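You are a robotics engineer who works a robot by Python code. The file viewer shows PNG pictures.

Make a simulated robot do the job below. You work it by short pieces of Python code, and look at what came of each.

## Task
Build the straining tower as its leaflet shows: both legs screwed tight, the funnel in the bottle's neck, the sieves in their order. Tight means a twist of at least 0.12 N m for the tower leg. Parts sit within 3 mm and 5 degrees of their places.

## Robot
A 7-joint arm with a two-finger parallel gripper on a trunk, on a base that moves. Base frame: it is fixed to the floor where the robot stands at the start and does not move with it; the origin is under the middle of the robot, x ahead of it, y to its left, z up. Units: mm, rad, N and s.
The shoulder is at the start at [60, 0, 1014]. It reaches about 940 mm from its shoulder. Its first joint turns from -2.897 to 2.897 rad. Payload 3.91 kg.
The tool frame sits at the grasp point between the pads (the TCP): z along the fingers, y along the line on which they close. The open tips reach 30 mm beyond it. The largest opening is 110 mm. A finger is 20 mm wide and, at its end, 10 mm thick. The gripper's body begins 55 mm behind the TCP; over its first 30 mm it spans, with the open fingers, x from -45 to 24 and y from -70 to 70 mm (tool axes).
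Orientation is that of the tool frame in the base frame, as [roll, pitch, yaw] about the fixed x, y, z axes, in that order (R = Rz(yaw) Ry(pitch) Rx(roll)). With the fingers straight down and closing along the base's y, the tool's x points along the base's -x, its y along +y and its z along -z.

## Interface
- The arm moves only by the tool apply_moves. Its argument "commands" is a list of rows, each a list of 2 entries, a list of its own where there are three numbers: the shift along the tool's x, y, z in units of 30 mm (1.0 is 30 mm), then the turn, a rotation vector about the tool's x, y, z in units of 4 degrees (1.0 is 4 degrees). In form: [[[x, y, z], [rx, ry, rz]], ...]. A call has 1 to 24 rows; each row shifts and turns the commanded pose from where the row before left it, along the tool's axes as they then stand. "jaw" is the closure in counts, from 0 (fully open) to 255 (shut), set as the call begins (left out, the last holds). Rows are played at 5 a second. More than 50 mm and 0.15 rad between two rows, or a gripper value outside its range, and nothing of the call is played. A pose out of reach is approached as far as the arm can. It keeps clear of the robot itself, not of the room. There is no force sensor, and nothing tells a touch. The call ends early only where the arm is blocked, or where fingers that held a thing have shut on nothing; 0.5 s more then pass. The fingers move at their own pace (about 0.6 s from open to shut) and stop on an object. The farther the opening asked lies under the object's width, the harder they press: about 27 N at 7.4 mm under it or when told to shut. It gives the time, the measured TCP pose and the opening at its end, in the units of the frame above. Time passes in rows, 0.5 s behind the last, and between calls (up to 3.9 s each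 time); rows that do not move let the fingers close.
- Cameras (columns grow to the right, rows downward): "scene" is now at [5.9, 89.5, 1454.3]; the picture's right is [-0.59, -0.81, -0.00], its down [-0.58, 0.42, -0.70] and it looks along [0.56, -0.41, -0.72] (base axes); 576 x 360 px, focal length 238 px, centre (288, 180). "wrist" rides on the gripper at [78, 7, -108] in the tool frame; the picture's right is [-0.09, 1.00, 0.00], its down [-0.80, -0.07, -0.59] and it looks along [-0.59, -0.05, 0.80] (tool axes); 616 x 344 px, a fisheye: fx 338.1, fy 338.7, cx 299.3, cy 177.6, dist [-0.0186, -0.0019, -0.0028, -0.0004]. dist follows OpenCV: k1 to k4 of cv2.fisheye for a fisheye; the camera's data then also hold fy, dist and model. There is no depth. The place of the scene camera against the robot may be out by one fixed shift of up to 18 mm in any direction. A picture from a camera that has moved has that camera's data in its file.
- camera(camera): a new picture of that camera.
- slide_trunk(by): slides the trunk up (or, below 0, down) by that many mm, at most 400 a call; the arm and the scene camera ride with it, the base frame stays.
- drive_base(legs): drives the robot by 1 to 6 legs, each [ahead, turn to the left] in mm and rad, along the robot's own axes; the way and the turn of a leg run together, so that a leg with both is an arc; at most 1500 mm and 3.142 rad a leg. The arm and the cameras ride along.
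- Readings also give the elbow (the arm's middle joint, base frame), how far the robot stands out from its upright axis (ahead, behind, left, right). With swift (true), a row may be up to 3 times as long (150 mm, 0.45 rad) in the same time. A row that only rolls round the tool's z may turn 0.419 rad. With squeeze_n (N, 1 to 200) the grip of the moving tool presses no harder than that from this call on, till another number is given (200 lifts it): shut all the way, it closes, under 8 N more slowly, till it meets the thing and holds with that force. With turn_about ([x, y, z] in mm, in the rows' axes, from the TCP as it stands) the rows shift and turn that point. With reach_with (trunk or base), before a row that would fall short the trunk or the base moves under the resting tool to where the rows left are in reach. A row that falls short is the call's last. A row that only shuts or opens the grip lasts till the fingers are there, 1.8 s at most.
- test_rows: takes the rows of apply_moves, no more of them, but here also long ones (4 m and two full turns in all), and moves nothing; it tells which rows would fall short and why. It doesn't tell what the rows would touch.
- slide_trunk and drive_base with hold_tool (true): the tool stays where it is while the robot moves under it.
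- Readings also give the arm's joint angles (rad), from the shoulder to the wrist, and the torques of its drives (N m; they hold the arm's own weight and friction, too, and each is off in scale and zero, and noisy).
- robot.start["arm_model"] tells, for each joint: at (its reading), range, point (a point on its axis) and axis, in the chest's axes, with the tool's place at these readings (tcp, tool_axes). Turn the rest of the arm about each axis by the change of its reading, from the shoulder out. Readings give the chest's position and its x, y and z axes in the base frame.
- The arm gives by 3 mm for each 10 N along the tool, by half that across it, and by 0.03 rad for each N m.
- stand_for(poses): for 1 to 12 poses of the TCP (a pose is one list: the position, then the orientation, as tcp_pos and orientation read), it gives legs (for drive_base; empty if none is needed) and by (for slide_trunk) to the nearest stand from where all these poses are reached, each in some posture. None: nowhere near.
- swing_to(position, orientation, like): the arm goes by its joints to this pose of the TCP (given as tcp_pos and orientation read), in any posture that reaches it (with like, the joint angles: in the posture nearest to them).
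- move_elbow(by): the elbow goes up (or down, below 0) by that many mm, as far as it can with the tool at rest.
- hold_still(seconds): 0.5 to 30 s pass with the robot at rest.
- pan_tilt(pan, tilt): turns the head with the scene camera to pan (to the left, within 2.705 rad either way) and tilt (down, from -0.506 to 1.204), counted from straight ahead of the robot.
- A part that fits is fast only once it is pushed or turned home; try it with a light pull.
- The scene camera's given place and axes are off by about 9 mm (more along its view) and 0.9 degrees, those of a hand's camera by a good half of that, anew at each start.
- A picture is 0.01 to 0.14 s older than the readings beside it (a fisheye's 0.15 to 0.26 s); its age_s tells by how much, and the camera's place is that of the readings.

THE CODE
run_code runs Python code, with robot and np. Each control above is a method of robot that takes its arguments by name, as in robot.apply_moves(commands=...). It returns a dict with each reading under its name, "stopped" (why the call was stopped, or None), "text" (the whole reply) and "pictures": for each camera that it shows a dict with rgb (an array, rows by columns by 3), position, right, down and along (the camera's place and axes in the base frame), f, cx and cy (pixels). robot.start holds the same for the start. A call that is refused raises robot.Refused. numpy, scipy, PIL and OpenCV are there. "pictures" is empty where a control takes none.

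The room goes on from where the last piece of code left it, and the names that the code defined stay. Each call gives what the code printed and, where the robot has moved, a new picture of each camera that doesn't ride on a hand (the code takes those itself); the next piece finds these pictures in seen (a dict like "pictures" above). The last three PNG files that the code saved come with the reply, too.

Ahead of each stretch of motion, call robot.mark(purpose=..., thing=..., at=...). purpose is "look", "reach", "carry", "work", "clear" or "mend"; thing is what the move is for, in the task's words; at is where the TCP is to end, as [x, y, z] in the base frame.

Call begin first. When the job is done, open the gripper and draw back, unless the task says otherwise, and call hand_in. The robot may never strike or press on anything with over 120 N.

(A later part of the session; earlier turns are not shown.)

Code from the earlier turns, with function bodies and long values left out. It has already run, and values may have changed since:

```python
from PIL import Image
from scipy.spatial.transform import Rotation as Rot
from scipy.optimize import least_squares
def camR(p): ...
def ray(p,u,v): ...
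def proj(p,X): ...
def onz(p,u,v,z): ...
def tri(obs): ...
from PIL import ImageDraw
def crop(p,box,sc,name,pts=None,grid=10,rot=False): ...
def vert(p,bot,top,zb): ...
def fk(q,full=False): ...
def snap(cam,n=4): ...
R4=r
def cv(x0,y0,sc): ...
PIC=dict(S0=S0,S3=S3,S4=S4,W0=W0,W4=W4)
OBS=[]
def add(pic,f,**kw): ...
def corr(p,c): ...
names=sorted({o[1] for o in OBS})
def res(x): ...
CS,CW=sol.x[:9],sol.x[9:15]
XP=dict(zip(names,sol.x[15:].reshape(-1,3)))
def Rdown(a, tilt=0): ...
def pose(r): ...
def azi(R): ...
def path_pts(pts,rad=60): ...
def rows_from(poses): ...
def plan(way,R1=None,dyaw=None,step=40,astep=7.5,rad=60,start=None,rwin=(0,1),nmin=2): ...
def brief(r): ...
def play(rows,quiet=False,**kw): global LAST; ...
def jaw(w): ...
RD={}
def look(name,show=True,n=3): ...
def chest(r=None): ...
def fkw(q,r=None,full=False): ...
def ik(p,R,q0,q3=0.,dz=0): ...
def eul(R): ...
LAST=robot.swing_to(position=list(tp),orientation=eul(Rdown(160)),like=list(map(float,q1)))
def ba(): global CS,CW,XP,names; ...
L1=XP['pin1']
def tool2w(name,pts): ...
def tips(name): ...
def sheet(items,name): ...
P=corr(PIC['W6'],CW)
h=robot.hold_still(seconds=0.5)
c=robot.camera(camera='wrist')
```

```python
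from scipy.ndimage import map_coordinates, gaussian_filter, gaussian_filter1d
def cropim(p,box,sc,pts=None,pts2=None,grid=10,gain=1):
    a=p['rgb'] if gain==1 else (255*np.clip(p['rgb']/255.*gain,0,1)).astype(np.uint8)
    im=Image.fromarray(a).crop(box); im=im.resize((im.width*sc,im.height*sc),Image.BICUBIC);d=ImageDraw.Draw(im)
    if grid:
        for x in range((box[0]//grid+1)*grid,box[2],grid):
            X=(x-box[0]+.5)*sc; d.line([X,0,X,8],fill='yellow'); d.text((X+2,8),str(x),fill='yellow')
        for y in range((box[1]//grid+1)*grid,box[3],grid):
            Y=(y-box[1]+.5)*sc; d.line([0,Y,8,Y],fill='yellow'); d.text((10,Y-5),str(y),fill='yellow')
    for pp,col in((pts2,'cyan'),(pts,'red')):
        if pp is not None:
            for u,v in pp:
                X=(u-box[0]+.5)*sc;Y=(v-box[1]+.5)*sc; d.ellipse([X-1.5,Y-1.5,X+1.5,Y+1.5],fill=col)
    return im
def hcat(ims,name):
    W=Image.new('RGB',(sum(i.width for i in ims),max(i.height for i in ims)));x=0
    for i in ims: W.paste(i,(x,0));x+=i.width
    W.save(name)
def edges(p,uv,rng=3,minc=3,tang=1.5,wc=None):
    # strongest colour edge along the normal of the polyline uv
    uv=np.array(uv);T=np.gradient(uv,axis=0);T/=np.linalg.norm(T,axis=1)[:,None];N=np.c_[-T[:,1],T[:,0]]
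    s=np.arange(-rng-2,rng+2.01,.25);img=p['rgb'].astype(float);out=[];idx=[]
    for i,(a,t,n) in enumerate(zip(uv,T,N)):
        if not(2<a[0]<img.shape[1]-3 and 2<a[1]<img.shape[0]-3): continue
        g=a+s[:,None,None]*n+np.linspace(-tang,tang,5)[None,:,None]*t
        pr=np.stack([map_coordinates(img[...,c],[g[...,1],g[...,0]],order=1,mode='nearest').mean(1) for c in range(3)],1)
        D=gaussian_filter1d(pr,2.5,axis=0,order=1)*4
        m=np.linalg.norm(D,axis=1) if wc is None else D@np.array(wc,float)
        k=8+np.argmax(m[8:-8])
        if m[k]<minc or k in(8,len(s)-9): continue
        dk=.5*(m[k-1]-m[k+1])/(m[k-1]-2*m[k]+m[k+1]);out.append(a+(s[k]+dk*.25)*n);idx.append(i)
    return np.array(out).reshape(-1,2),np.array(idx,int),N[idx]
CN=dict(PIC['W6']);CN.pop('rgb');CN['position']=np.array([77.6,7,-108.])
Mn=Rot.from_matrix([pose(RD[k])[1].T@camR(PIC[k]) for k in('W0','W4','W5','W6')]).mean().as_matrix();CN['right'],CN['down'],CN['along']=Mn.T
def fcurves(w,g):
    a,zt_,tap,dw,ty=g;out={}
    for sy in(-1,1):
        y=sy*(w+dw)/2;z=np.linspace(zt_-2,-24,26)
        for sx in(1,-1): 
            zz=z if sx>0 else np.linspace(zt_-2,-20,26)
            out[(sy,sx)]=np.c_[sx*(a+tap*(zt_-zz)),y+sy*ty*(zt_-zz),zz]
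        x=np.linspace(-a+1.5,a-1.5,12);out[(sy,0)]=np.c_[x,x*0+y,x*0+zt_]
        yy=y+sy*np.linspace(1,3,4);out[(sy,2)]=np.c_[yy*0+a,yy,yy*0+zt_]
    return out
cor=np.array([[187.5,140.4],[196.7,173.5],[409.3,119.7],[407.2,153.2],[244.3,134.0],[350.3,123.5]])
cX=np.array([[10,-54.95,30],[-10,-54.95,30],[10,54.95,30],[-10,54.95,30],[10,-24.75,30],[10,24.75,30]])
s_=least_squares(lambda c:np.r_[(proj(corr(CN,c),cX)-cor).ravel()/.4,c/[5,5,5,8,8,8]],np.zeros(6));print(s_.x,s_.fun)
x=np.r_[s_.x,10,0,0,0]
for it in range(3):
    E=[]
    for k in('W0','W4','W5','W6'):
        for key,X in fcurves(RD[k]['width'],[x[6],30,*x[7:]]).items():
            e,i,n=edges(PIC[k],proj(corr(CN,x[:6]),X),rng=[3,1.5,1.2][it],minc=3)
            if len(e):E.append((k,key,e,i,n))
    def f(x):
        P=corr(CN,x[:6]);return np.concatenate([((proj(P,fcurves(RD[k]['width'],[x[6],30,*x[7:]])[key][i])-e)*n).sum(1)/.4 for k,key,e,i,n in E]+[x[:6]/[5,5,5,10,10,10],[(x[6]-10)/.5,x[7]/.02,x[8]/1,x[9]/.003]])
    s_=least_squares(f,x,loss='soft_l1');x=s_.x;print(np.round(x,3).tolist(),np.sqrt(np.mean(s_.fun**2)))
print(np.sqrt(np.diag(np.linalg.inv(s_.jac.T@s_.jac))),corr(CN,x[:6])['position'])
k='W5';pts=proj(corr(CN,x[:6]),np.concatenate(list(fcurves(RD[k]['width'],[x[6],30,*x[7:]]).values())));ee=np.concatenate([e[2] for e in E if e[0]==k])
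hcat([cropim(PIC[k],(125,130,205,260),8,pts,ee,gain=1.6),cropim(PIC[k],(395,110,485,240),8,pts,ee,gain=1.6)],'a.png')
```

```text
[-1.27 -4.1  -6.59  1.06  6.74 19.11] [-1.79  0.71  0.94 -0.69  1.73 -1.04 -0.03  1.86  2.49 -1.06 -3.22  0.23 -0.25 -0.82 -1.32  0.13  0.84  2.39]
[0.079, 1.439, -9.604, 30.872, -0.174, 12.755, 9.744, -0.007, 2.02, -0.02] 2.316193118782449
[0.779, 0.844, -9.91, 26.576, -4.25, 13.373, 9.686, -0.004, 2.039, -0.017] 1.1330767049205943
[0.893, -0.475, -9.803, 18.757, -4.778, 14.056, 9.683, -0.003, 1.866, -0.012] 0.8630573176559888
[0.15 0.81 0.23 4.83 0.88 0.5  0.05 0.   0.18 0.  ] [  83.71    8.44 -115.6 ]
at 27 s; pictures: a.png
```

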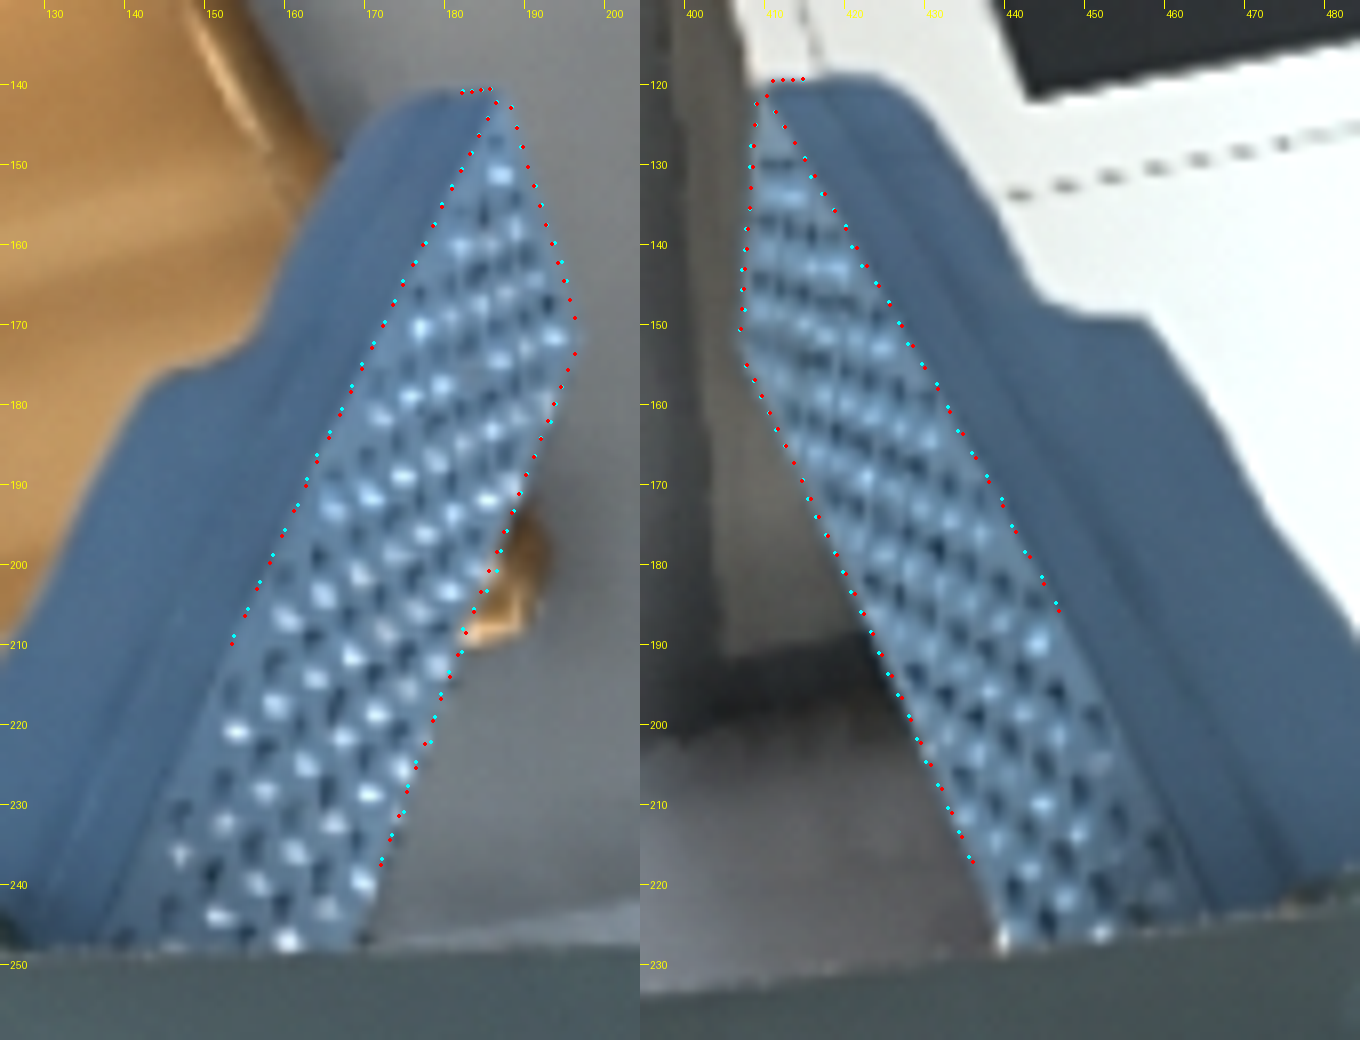

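```python
add('W6',cv(230,0,9),pin1=(590,1041),sh1=(594,902),rack1=(1011,483),rack2=(499,20))
add('W6',cv(0,0,2.5),rack3=(421,353),hex1=(354,103),hex2=(240,97),brd1=(101,158),brd2=(35,258))
add('W5',cv(0,0,2.5),brd1=(283,151),brd2=(180,211))
add('W4',cv(0,0,2),brd1=(598,400),brd2=(512,400))
add('S3',cv(335,115,11),hex1=(703,560),hex2=(843,630))
add('S4',cv(280,75,9),hex1=(790,657),hex2=(877,700))
V={};PRI={};BL={}
def var(n,v,sd=None):
    V[n]=np.atleast_1d(np.array(v,float)).copy()
    PRI[n]=(V[n].copy(),np.broadcast_to(np.array(sd if sd is not None else 200.,float),V[n].shape))
var('cw',np.zeros(6),[4,4,5,8,8,8]);var('cs',np.zeros(9),[5,5,8,9,9,9,8,8,8]);V['cw'][:]=x[:6];V['cs'][:]=CS
TP={}
def reg(k):
    p1,R1=pose(RD[k]);R2_=camR(PIC[k])@Mn.T;p2=PIC[k]['position']-R2_@CN['position']
    TP[k]=((p1+p2)/2,Rot.from_matrix([R1,R2_]).mean().as_matrix());var('d'+k,np.zeros(6),[.8,.8,.8,1.5,1.5,1.5])
    return p2-p1,Rot.from_matrix(R2_@R1.T).as_rotvec()*1000
def toolpose(k):
    d=V['d'+k];return TP[k][0]+d[:3],Rot.from_rotvec(d[3:]/1000).as_matrix()@TP[k][1]
def camT(k=None):
    q=dict(CN);c=V['cw'];q['position']=CN['position']+Mn@c[:3];q['M']=Mn@Rot.from_rotvec(c[3:]/1000).as_matrix()
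    if k:q['rgb']=PIC[k]['rgb']
    return q
def camR(p):
    if 'M' in p: return p['M']
    M=np.stack([p['right'],p['down'],p['along']],1).astype(float);U,S,Vt=np.linalg.svd(M); return U@Vt
def cam(k):
    if k[0]=='S': return corr(PIC[k],V['cs'])
    q=camT(k);p,R=toolpose(k);q['position']=p+R@q['position'];q['M']=R@q['M'];return q
def cdeps(k): return ['cs'] if k[0]=='S' else ['cw','d'+k]
def ptblocks():
    from collections import Counter
    cnt=Counter(o[1] for o in OBS)
    for o in OBS:
        if (cnt[o[1]]<2 and 'P'+o[1] not in V) or o[1].startswith('sill'): continue
        if 'P'+o[1] not in V: var('P'+o[1],tri([(cam(a[0]),a[2],a[3]) for a in OBS if a[1]==o[1]])[0])
        BL[('pt',o[0],o[1])]=(cdeps(o[0])+['P'+o[1]],lambda o=o:(proj(cam(o[0]),V['P'+o[1]])[0]-o[2:])/.5)
SD={}
def solve(it=4,only=None,verbose=False):
    bl={k:b for k,b in BL.items() if only is None or any(d in only for d in b[0])}
    ns=[n for n in V if only is None or n in only];off=dict(zip(ns,np.cumsum([0]+[len(V[n]) for n in ns])));N=sum(len(V[n]) for n in ns)
    for _ in range(it):
        H=np.zeros((N,N));g=np.zeros(N)
        for n in ns:
            i=off[n]+np.arange(len(V[n]));H[i,i]+=PRI[n][1]**-2;g[i]+=(V[n]-PRI[n][0])/PRI[n][1]**2
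        for key,(deps,f) in bl.items():
            r=f();J=[];ix=[]
            if not len(r): continue
            for n in dict.fromkeys(deps):
                if n not in off: continue
                for j in range(len(V[n])):
                    V[n][j]+=1e-4;J.append((f()-r)/1e-4);V[n][j]-=1e-4;ix.append(off[n]+j)
            J=np.array(J);w=1/(1+(r/ROB.get(key,2.))**2);H[np.ix_(ix,ix)]+=(J*w)@J.T;g[ix]+=(J*w)@r
        dx=-np.linalg.solve(H,g)
        for n in ns: V[n]+=dx[off[n]:off[n]+len(V[n])]
    sd=np.sqrt(np.diag(np.linalg.inv(H)))
    for n in ns: SD[n]=sd[off[n]:off[n]+len(V[n])]
    if verbose: print([(k,round(float(np.sqrt(np.mean(f()**2))),1)) for k,(d,f) in bl.items() if len(f()) and np.sqrt(np.mean(f()**2))>1.5])
ROB={}
def show(*ns):
    for n in ns: print(n,V[n],'+-',SD.get(n))
CUR={};EDG={}
def curve(k,name,deps,fn,tool=False,**kw):
    CUR[(k,name)]=(deps,fn,tool,kw)
def detect(keys,rng=2):
    for key in keys:
        deps,fn,tool,kw=CUR[key];k=key[0];kw=dict(kw);sig=kw.pop('sig',.4)
        C=(lambda:camT()) if tool else (lambda k=k:cam(k))
        e,i,n=edges(PIC[k],proj(C(),fn()),rng=rng,**kw);EDG[key]=e
        if not len(e): BL.pop(key,None);continue
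        infl=max(1,np.sqrt(len(e)/5));ROB[key]=1.2/infl
        BL[key]=((['cw'] if tool else cdeps(k))+deps,lambda C=C,fn=fn,e=e,i=i,n=n,s=sig*infl:((proj(C(),fn()[i])-e)*n).sum(1)/s)
def overlay(k,box,sc,gain=1,keys=None):
    ks=keys or [key for key in CUR if key[0]==k]
    pts=np.concatenate([proj(camT() if CUR[key][2] else cam(k),CUR[key][1]()) for key in ks]) if ks else None
    ee=np.concatenate([EDG.get(key,np.zeros((0,2))) for key in ks]) if ks else None
    return cropim(PIC[k],box,sc,pts,ee,gain=gain)
for k in('W0','W4','W5','W6'): print(k,reg(k))
ptblocks()
var('fg',[10,30,0,0,0],[.5,4,.01,.7,.001]);var('wW6',[49.7],.5)
fk_=[]
for k in('W4','W5','W6'):
    for key in fcurves(50,V['fg']):
        curve(k,('f',)+key,['fg']+(['wW6'] if k=='W6' else []),lambda k=k,key=key:fcurves(V['wW6'][0] if k=='W6' else 110,V['fg'])[key],tool=True);fk_.append((k,('f',)+key))
for rng in(2,1.5,1.2): 
    detect(fk_,rng);solve(3,verbose=True)
show('cw','cs','fg','wW6','dW0','dW4','dW5','dW6','Ppin1','Psh1','Ppin2','Prack1','Prack2','Prack3');print(camT()['position'])
```

```text
W0 (array([-0.1 ,  0.25,  0.32]), array([ 2.07, -0.11, -0.78]))
W4 (array([-0.22, -0.54,  0.41]), array([-0.13,  1.12,  0.1 ]))
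W5 (array([ 1.03,  0.06, -0.14]), array([-1.35, -1.3 , -0.68]))
W6 (array([ 0.91, -1.44, -1.37]), array([-0.47,  1.17,  1.36]))
[(('pt', 'S3', 'bot'), 1.8), (('pt', 'W0', 'bot'), 1.9), (('W4', ('f', 1, 0)), 1.7), (('W6', ('f', -1, 1)), 1.9), (('W6', ('f', 1, 1)), 1.7)]
[(('pt', 'W0', 'bot'), 2.8)]
[(('pt', 'W0', 'bot'), 3.2)]
cw [ 1.17 -3.36 -8.07  2.34 -6.16 14.22] +- [0.21 1.74 2.38 2.38 1.29 0.64]
cs [ 3.93  3.76 -0.18  5.87 -4.41  0.88 -2.98  1.51 -9.68] +- [2.75 3.01 4.42 1.98 1.94 1.87 2.06 2.45 5.15]
fg [ 9.65 29.86 -0.    0.31 -0.  ] +- [0.1  2.89 0.   0.54 0.  ]
wW6 [50.08] +- [0.3]
dW0 [ 0.08  0.07  0.24  0.51 -0.58 -0.1 ] +- [0.72 0.69 0.73 1.39 1.38 1.33]
dW4 [-0.18  0.26 -0.34  0.45  0.68 -0.08] +- [0.73 0.73 0.72 1.19 1.32 1.22]
dW5 [-0.   -0.65 -0.43 -0.78  0.17 -0.74] +- [0.61 0.57 0.66 1.29 1.37 1.27]
dW6 [ 0.13  0.31  0.62 -0.37  0.69  1.05] +- [0.67 0.58 0.69 1.32 1.42 1.33]
Ppin1 [ 637.68 -645.18  935.2 ] +- [1.15 0.78 3.42]
Psh1 [ 637.03 -644.68  916.03] +- [1.18 0.79 3.55]
Ppin2 [ 646.19 -700.24  932.25] +- [2.7  1.59 4.29]
Prack1 [ 670.95 -616.24  780.77] +- [1.39 0.86 3.89]
Prack2 [ 597.83 -624.41  779.03] +- [1.04 0.81 3.63]
Prack3 [ 617.64 -820.15  784.34] +- [1.24 2.04 4.24]
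[  84.97    8.82 -112.48]
at 27 s; pictures: none, as the robot has not moved
```

```python
PRI['fg']=(np.array([10,30,0,0,0.]),np.array([.5,.05,.01,.7,.001]))
def look(name,show=True,n=3):
    PIC[name]=snap('wrist',n);RD[name]=LAST;d=reg(name);print('cam-tcp',*d)
    if show: Image.fromarray(PIC[name]['rgb']).resize((1540,860),Image.BICUBIC).save(name+'.png')
def circ(c,z,r,a0=0,a1=360,n=36):
    a=np.radians(np.linspace(a0,a1,n,endpoint=(a1-a0<360)));return np.c_[c[0]+r*np.cos(a),c[1]+r*np.sin(a),a*0+z]
play(plan([[637.3,-644.9,965],[637.3,-644.9,905]],Rdown(145),step=20,start=toolpose('W6'),rwin=(0,.5)))
look('W7',False)
P=cam('W7');pts=proj(P,np.r_[circ(V['Psh1'],V['Psh1'][2],11),[V['Ppin1'],V['Prack1'],V['Prack3'],V['Ppin2']]])
cropim(P,(130,20,430,260),5,pts).save('a.png')
```

```text
t 28.7 tcp [ 637.1 -644.6  903.6] az 145.07 z [7.5 0.3] w 49.5 q [0.325, 0.983, -0.061, 1.283, 0.072, 0.871, 0.15] tq [-0.29, -24.56, -0.81, -6.88, -0.03, -0.04, 0.02] elb [373.8, -518.6, 1303.0] chz 1122.8 
cam-tcp [ 0.11 -0.8   0.32] [ 1.26 -0.78 -0.04]
at 29 s; pictures: scene, a.png
```

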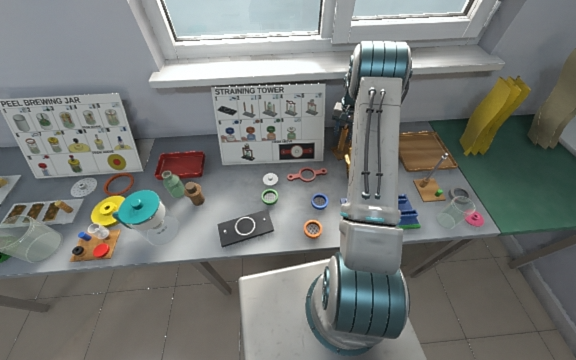

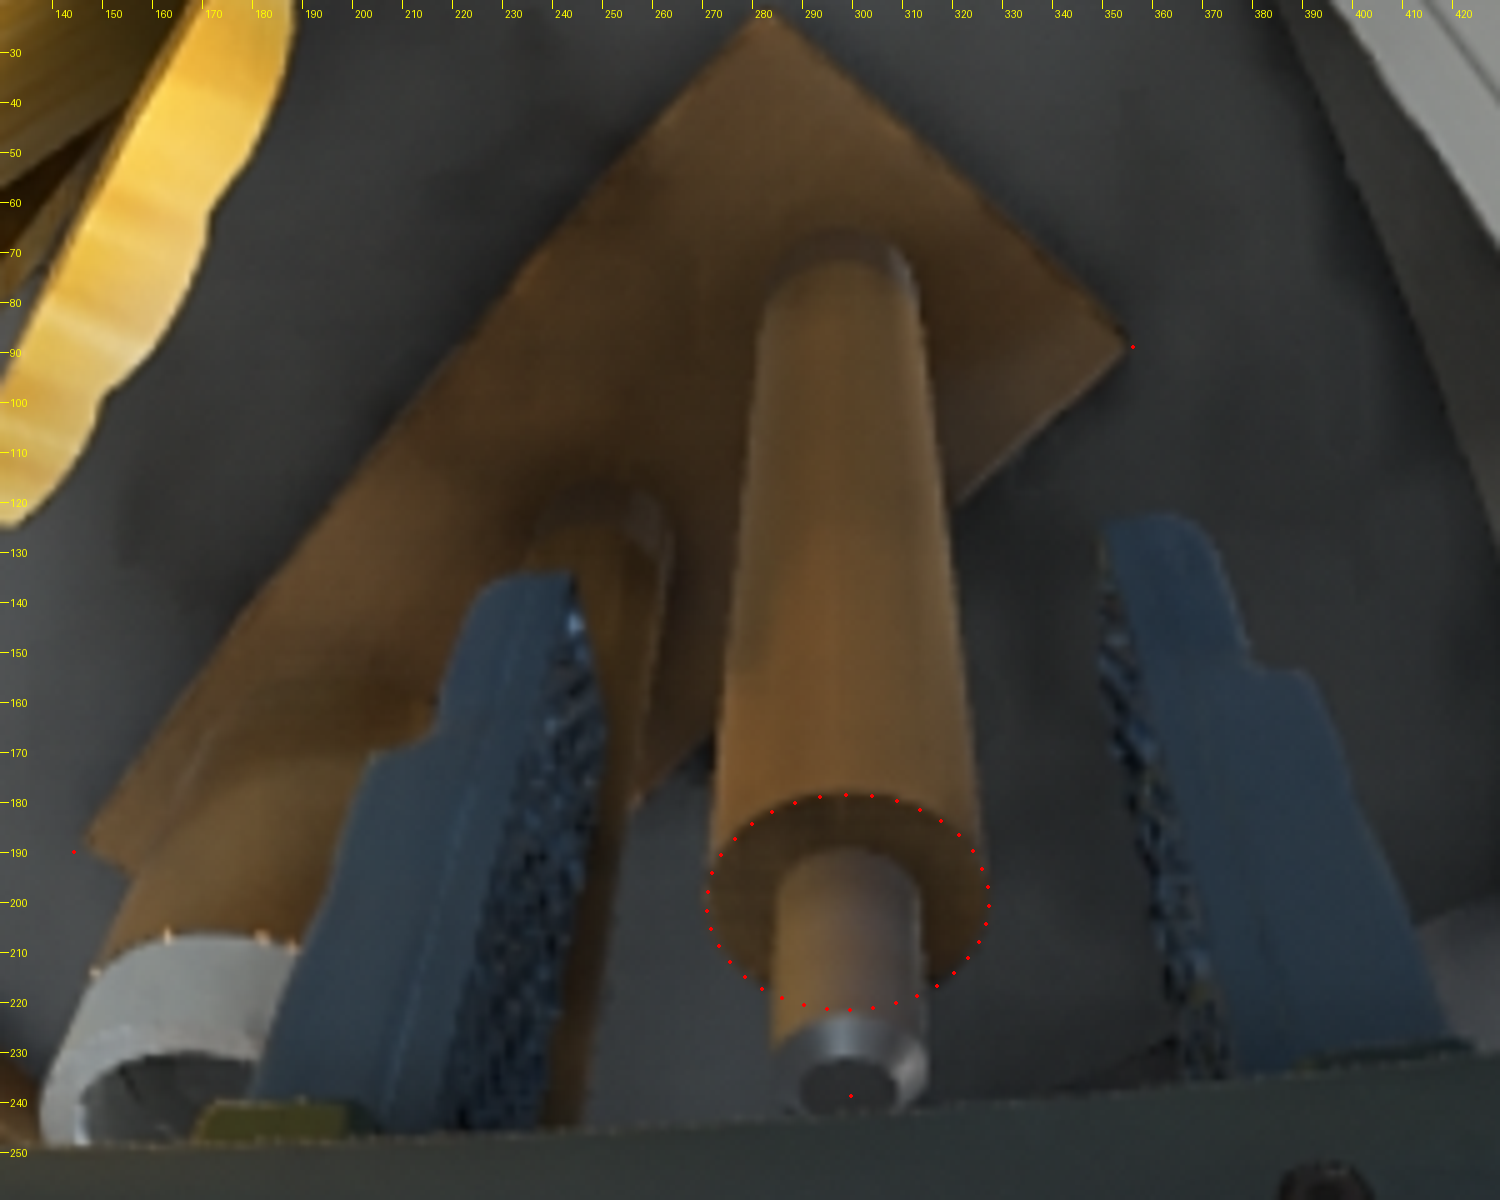

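```python
add('W7',cv(130,20,5),pin1=(848,1089),rack1=(1131,346),rack3=(84,848),rack2=(768,16))
var('legdim',[11,10,130,19,5],[.5,3,10,3,.5])  # radius, ferrule height, body length, pin length, pin radius
var('leg1',[637.1,-644.8,916],20);var('leg2',[644.5,-699.5,916],20);var('rfer',[10.8],1)
def camaz(k,c):
    o=cam(k)['position'];return np.degrees(np.arctan2(o[1]-c[1],o[0]-c[0])),np.hypot(o[1]-c[1],o[0]-c[0])
def sil(k,c,r,z0,z1,side,n=20):
    a,d=camaz(k,c);b=np.radians(a)+side*np.arccos(r/d);z=np.linspace(z0,z1,n);return np.c_[z*0+c[0]+r*np.cos(b),z*0+c[1]+r*np.sin(b),z]
def legcurves(k,L,parts):
    a,_=camaz(k,V[L]);D=lambda i:V['legdim'][i];keys=[]
    F=dict(top=lambda:circ(V[L],V[L][2],D(0),a-130,a+130,30),
           sl=lambda:sil(k,V[L],D(0),V[L][2]-8,V[L][2]-112,1),sr=lambda:sil(k,V[L],D(0),V[L][2]-8,V[L][2]-112,-1),
           fer=lambda:circ(V[L],V[L][2]-D(2)+D(1),D(0),a-55,a+55,10),bot=lambda:circ(V[L],V[L][2]-D(2),V['rfer'][0],a-70,a+70,12),
           pb=lambda:circ(V[L],V[L][2],D(4),a-70,a+70,10))
    for n in parts: curve(k,(L,n),[L,'legdim','rfer'],F[n],minc=1.5);keys.append((k,(L,n)))
    return keys
ptblocks();solve(2)
a,_=camaz('W7',V['leg1'])
for uv in ((297,64.5),(297,71)):
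    o,d=ray(cam('W7'),*uv);e=np.array([np.cos(np.radians(a)),np.sin(np.radians(a)),0]);t=(11-(o-V['leg1'])@e)/(d@e);print(o+d*t)
ks=legcurves('W7','leg1',['top','sl','sr','fer','bot','pb'])+legcurves('W6','leg1',['top','sl','sr'])+legcurves('W5','leg1',['top','sl','sr','fer'])+legcurves('W5','leg2',['top','sl','sr','bot'])+legcurves('W7','leg2',['fer','bot'])
for rng in(2.5,1.5): detect(ks,rng);solve(3,verbose=True)
show('cw','fg','legdim','rfer','leg1','leg2','dW7','Ppin1','Prack1','Prack3')
p_,R_=toolpose('W7');print(p_,R_[:,2]*1000,(V['leg1']-p_)@R_,(V['leg1']-[0,0,V['legdim'][2]]-p_)@R_)
hcat([overlay('W7',(220,50,340,240),5,1.5),overlay('W5',(280,100,380,230),7,1.5)],'a.png')
```

```text
[ 628.55 -637.87  778.06]
[ 628.53 -637.9   793.19]
[(('pt', 'W0', 'bot'), 3.2), (('W7', ('leg1', 'bot')), 3.9), (('W5', ('leg1', 'fer')), 1.5), (('W5', ('leg2', 'bot')), 2.8), (('W7', ('leg2', 'bot')), 5.5)]
[(('pt', 'W0', 'bot'), 3.2), (('W5', ('leg2', 'bot')), 1.8)]
cw [ 1.22 -3.55 -7.97  1.62 -6.48 14.22] +- [0.17 0.32 0.82 1.95 1.03 0.63]
fg [ 9.65 30.   -0.    0.33 -0.  ] +- [0.1  0.05 0.   0.54 0.  ]
legdim [ 11.16  13.68 132.35  19.     5.58] +- [0.08 1.31 1.46 3.   0.12]
rfer [11.24] +- [0.33]
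leg1 [ 637.2  -644.76  916.04] +- [0.78 0.57 1.18]
leg2 [ 642.58 -699.09  916.68] +- [0.86 0.72 1.33]
dW7 [ 0.05  0.03  0.74 -0.44  0.26 -0.5 ] +- [0.53 0.48 0.62 1.16 1.24 1.4 ]
Ppin1 [ 637.64 -645.23  935.04] +- [0.86 0.65 1.26]
Prack1 [ 671.23 -616.49  780.18] +- [1.21 0.68 2.41]
Prack3 [ 618.98 -822.    781.13] +- [0.93 1.74 2.36]
[ 637.21 -644.96  904.5 ] [   7.67    0.52 -999.97] [  0.06   0.22 -11.54] [  0.85  -0.42 120.8 ]
at 29 s; pictures: a.png
```

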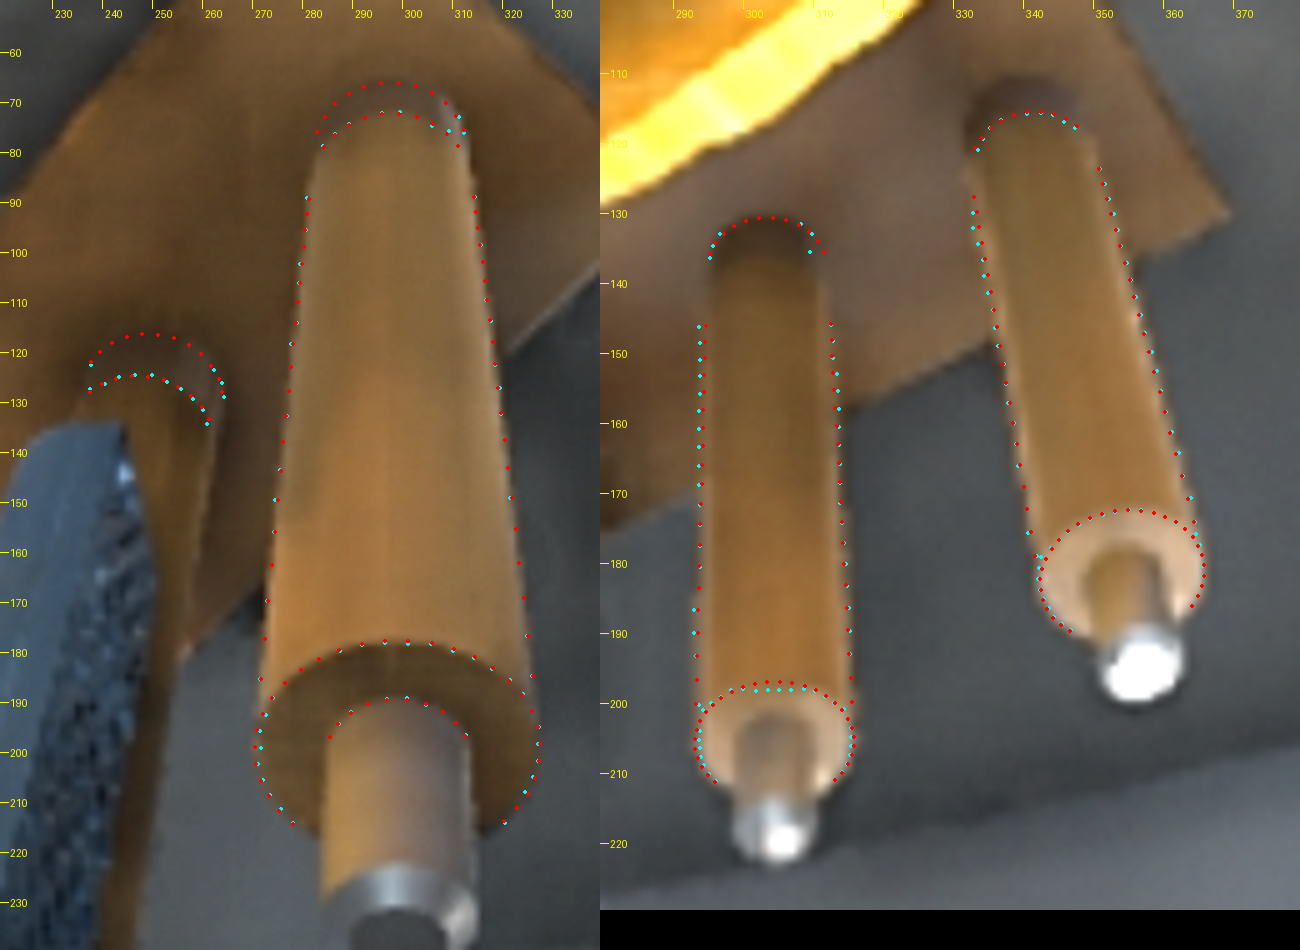

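```python
for key in list(CUR):
    if key[1][-1]=='bot': CUR.pop(key);BL.pop(key,None)
PRI['legdim']=(np.array([11,14,135,19,5.5]),np.array([.5,3,10,3,.5]))
solve(2);show('leg1','legdim')
p_,R_=toolpose('W7');tgt=np.r_[V['leg1'][:2],p_[2]]
Z=[[0,0,0],[0,0,0]]
play(rows_from([(p_,R_),(tgt,Rdown(145))])+[Z,Z,Z,Z],jaw=255,squeeze_n=27)
look('W8',False)
hcat([cropim(PIC['W7'],(220,50,380,250),4,gain=1.4),cropim(PIC['W8'],(220,50,380,250),4,gain=1.4)],'a.png')
if 17<LAST['width']<24:
    robot.mark(purpose="carry",thing="first tower leg",at=[386,-133,925])
    st=(tgt,Rdown(145))
    play(plan([tgt+[0,0,100],[530,-440,1030]],Rdown(235),step=30,rad=55,start=st,rwin=(.14,1),astep=8.3))
    look('W9')
```

```text
leg1 [ 637.23 -644.75  916.03] +- [0.78 0.57 1.18]
legdim [ 11.17  14.2  132.78  19.     5.62] +- [0.08 2.87 2.97 3.   0.12]
t 29.8 tcp [ 637.6 -644.7  903.8] az 145.02 z [-7.   5.6] w 21.2 q [0.323, 0.99, -0.063, 1.267, 0.07, 0.894, 0.154] tq [0.08, -24.22, -0.52, -7.07, -0.05, 0.03, -0.05] elb [373.1, -519.0, 1299.6] chz 1122.8 
cam-tcp [-0.07  0.4   1.05] [-1.36  0.27  1.04]
t 33.2 tcp [ 530.8 -437.8 1029. ] az -124.79 z [-3.9 -4.6] w 21.2 q [0.305, 0.461, 0.328, 1.899, -0.204, 0.815, -0.887] tq [0.49, -16.18, 1.17, -7.37, -0.04, 0.14, -0.06] elb [250.1, -452.1, 1450.0] chz 1122.8 
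cam-tcp [-1.17 -0.1   1.03] [ 0.69 -1.06 -0.18]
at 33 s; pictures: scene, a.png, W9.png
```

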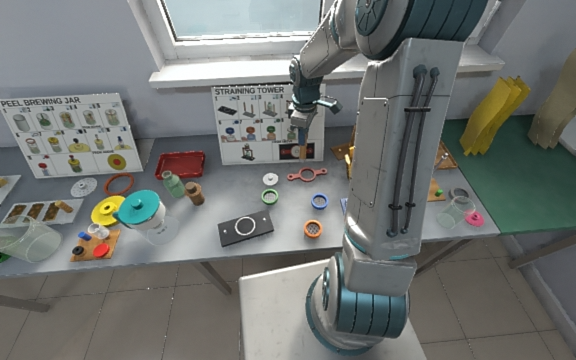

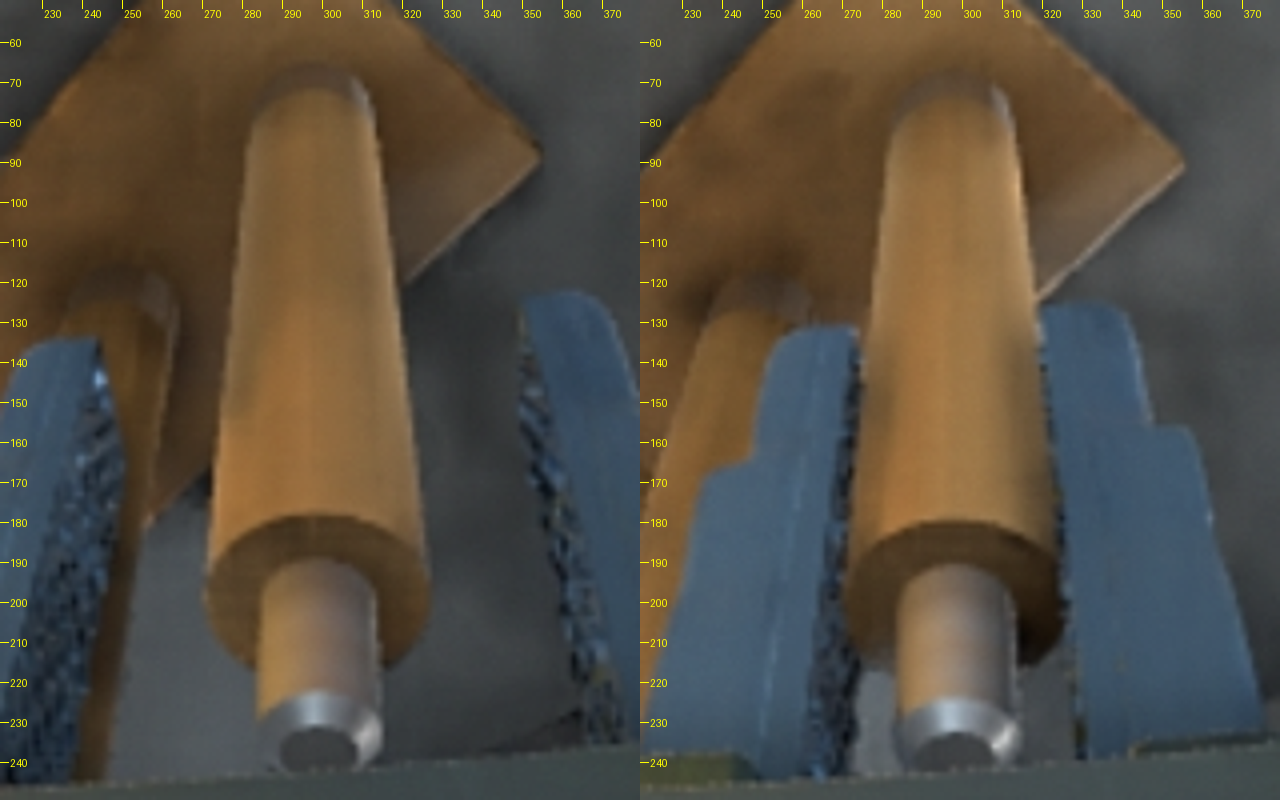

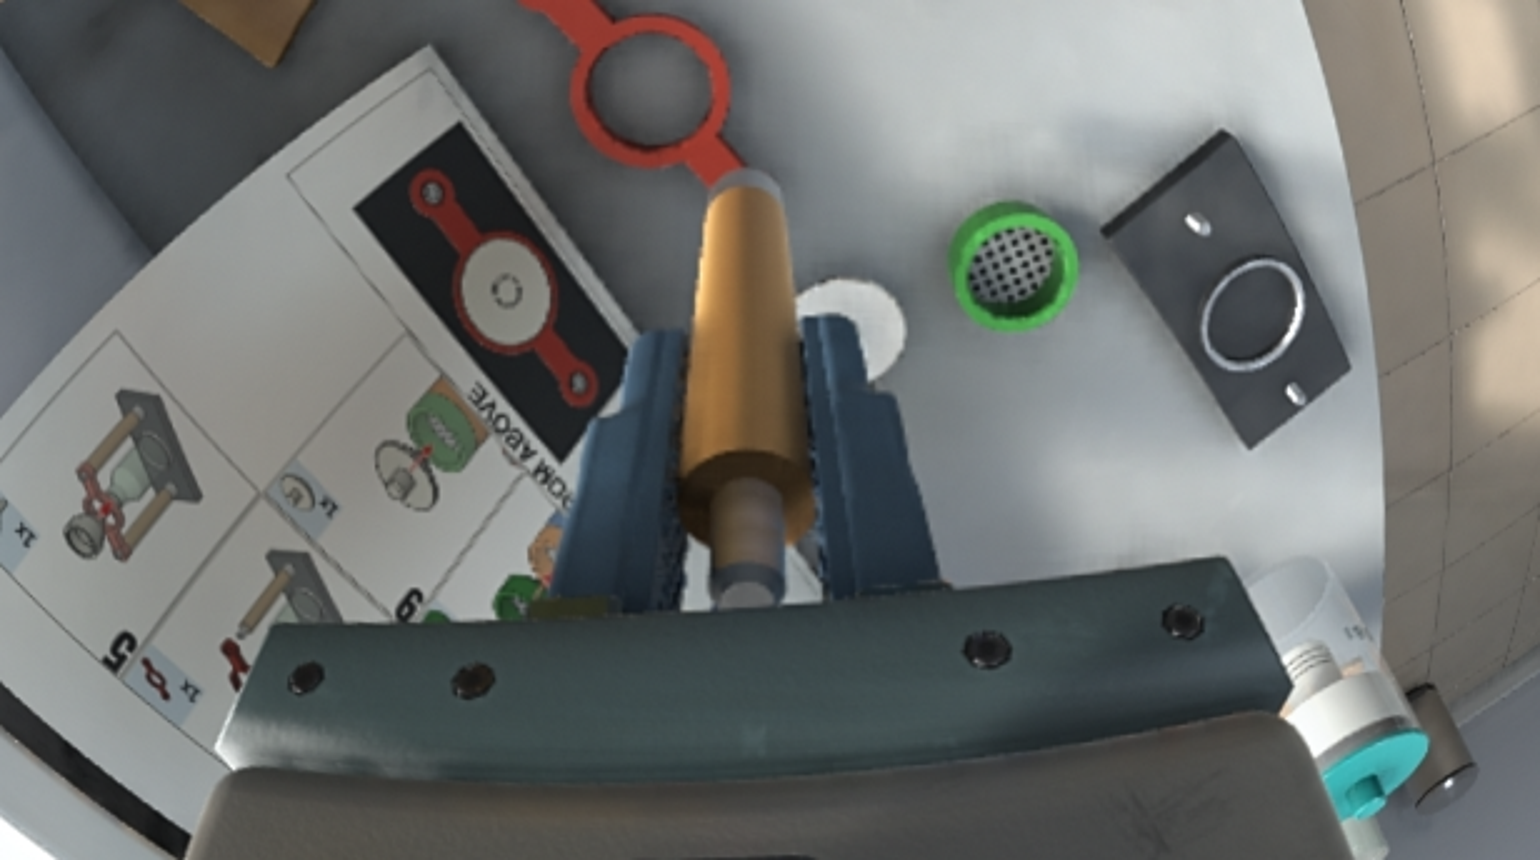

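```python
play(plan([[432,-235,1000]],Rdown(318),step=30,astep=8.4))
look('W10')
hcat([cropim(PIC['W9'],(370,45,550,185),8)],'a.png')
```

```text
t 36.0 tcp [ 434.6 -235.8 1000.7] az -42.11 z [0.9 5.4] w 21.2 q [0.173, 0.45, 0.731, 2.157, -0.464, 0.693, -1.588] tq [0.06, -13.51, 2.55, -6.21, -0.09, 0.13, -0.06] elb [250.6, -409.7, 1455.3] chz 1122.9 
cam-tcp [-0.91 -0.    1.52] [-0.7   1.77 -1.08]
at 36 s; pictures: scene, W10.png, a.png
```

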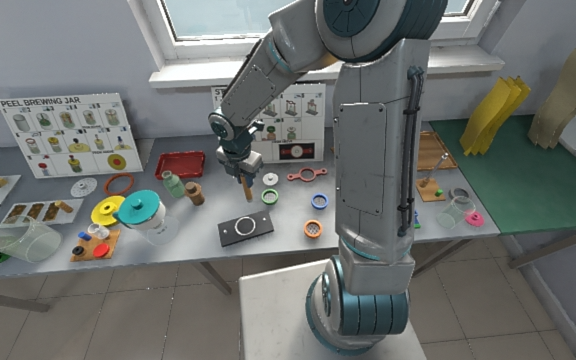

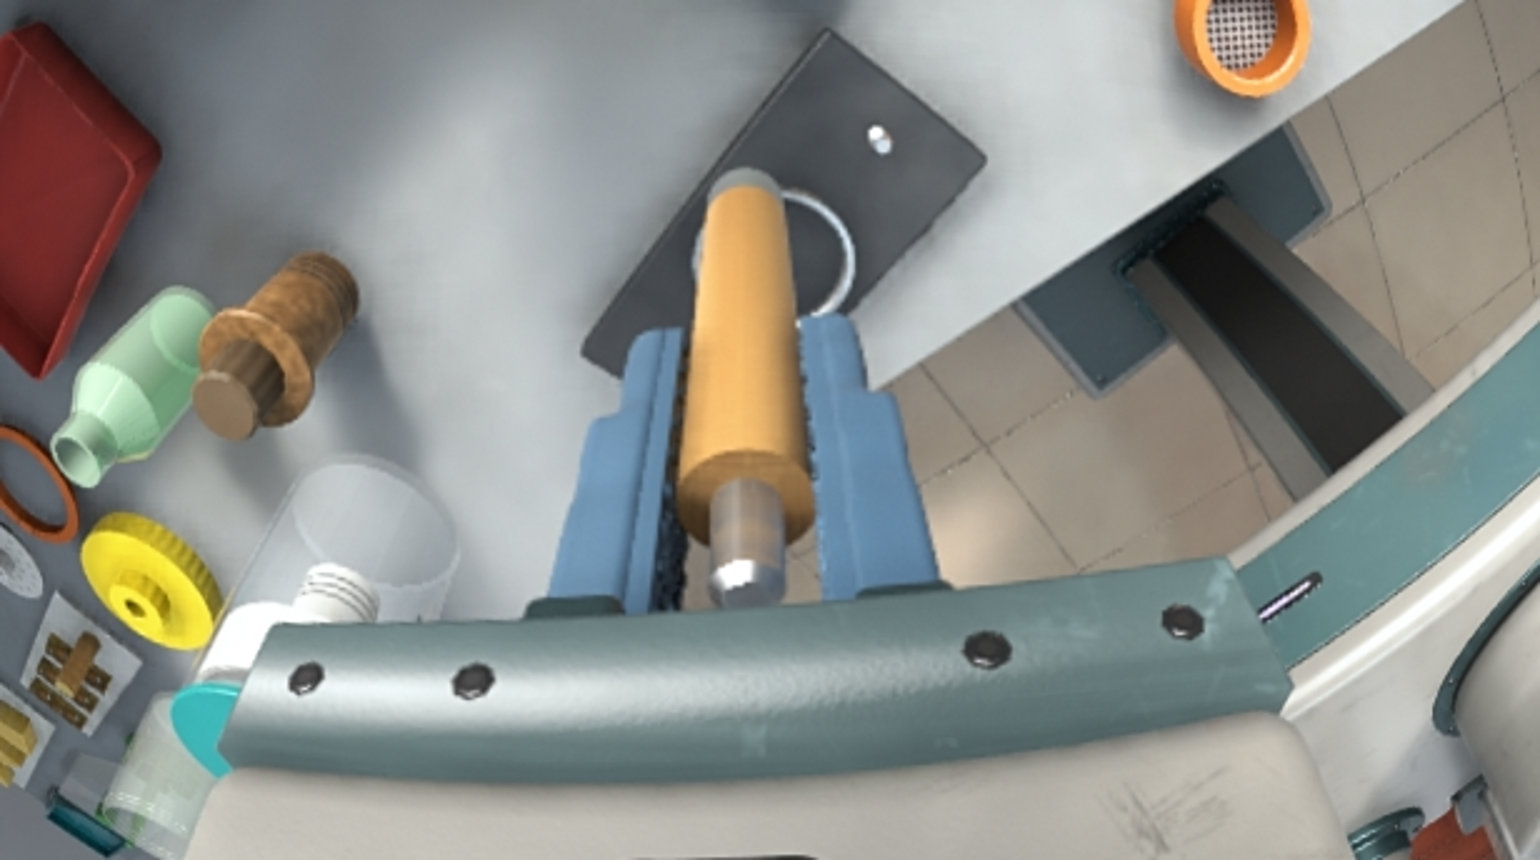

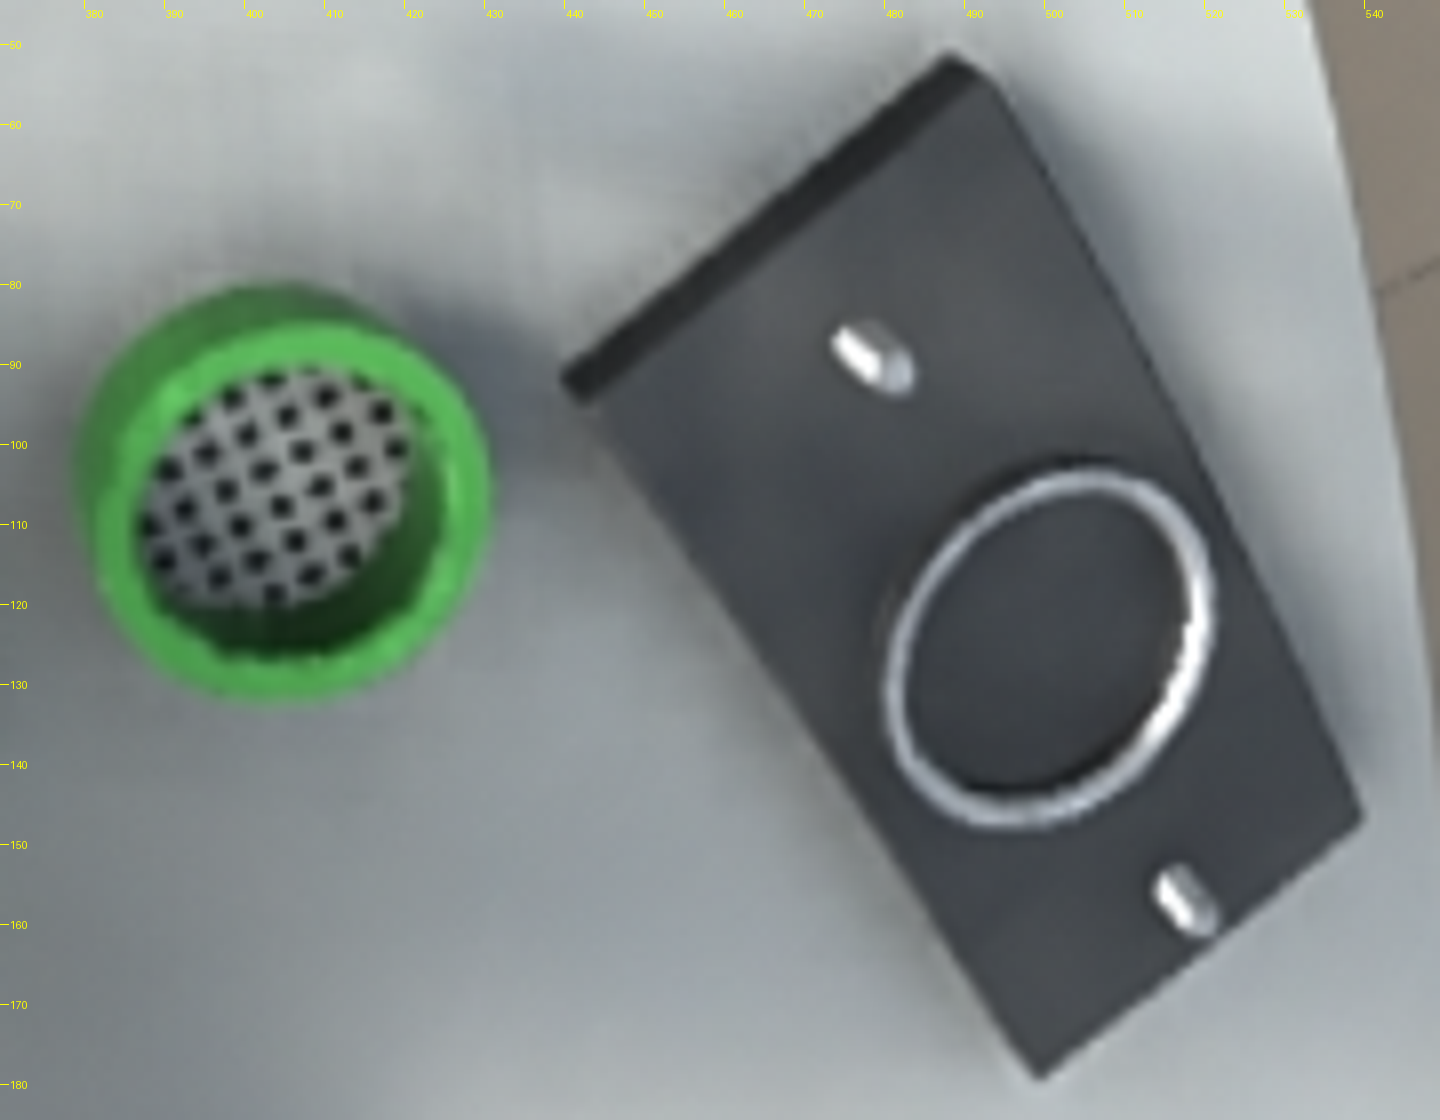

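```python
add('W9',cv(370,45,8),c1=(1040,1083),c2=(1367,819),c3=(992,79),c4=(580,408),ring=(1051,647),green=(291,512),stR=(898,378),stL=(1205,922))
add('W9',cv(0,0,2.5),leafBR=(430,43),rack2=(271,68),brC=(650,92),jug=(1369,806))
add('W10',cv(0,0,2.5),c3=(988,160),c4=(830,37),c1=(582,355),stR=(882,146),mill=(225,405),bot=(75,457),orange=(1253,37))
OBS[:]=[o for o in OBS if o[:2]!=('W0','bot')];BL.pop(('pt','W0','bot'),None)
ptblocks();solve(4,verbose=True)
show('cw','Pc1','Pc2','Pc3','Pc4','Pring','PstR','Pbot','Pmill','dW9','dW10')
P=cam('W10');cropim(P,(220,0,410,165),7,proj(P,[V[n] for n in V if n[0]=='P'])).save('a.png')
cropim(P,(0,90,160,205),8,proj(P,[V[n] for n in V if n[0]=='P'])).save('b.png')
```

```text
[(('pt', 'W9', 'c3'), 1.9), (('pt', 'W9', 'rack2'), 89.3), (('pt', 'W10', 'c4'), 1.8)]
cw [ 1.3  -3.21 -8.74  3.39 -6.91 14.55] +- [0.16 0.25 0.69 1.63 0.93 0.61]
Pc1 [ 420.25 -108.37  788.95] +- [0.72 1.05 1.48]
Pc2 [ 337.59 -116.13  790.1 ] +- [0.82 1.04 1.41]
Pc3 [ 352.69 -292.96  787.45] +- [0.66 0.64 1.22]
Pc4 [ 435.46 -285.28  786.52] +- [0.66 0.73 1.42]
Pring [ 386.26 -201.2   795.32] +- [0.79 1.02 1.47]
PstR [ 392.66 -267.61  801.21] +- [0.82 0.88 1.94]
Pbot [597.72  26.42 889.97] +- [1.13 1.53 1.52]
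Pmill [540.03 -46.33 875.69] +- [0.91 1.33 1.48]
dW9 [ 0.77 -0.35 -0.29  0.14 -0.22 -3.12] +- [0.56 0.59 0.65 1.3  1.37 1.24]
dW10 [-0.31 -0.95  0.61 -0.67  0.67 -1.01] +- [0.65 0.63 0.65 1.42 1.44 1.35]
at 36 s; pictures: a.png, b.png
```

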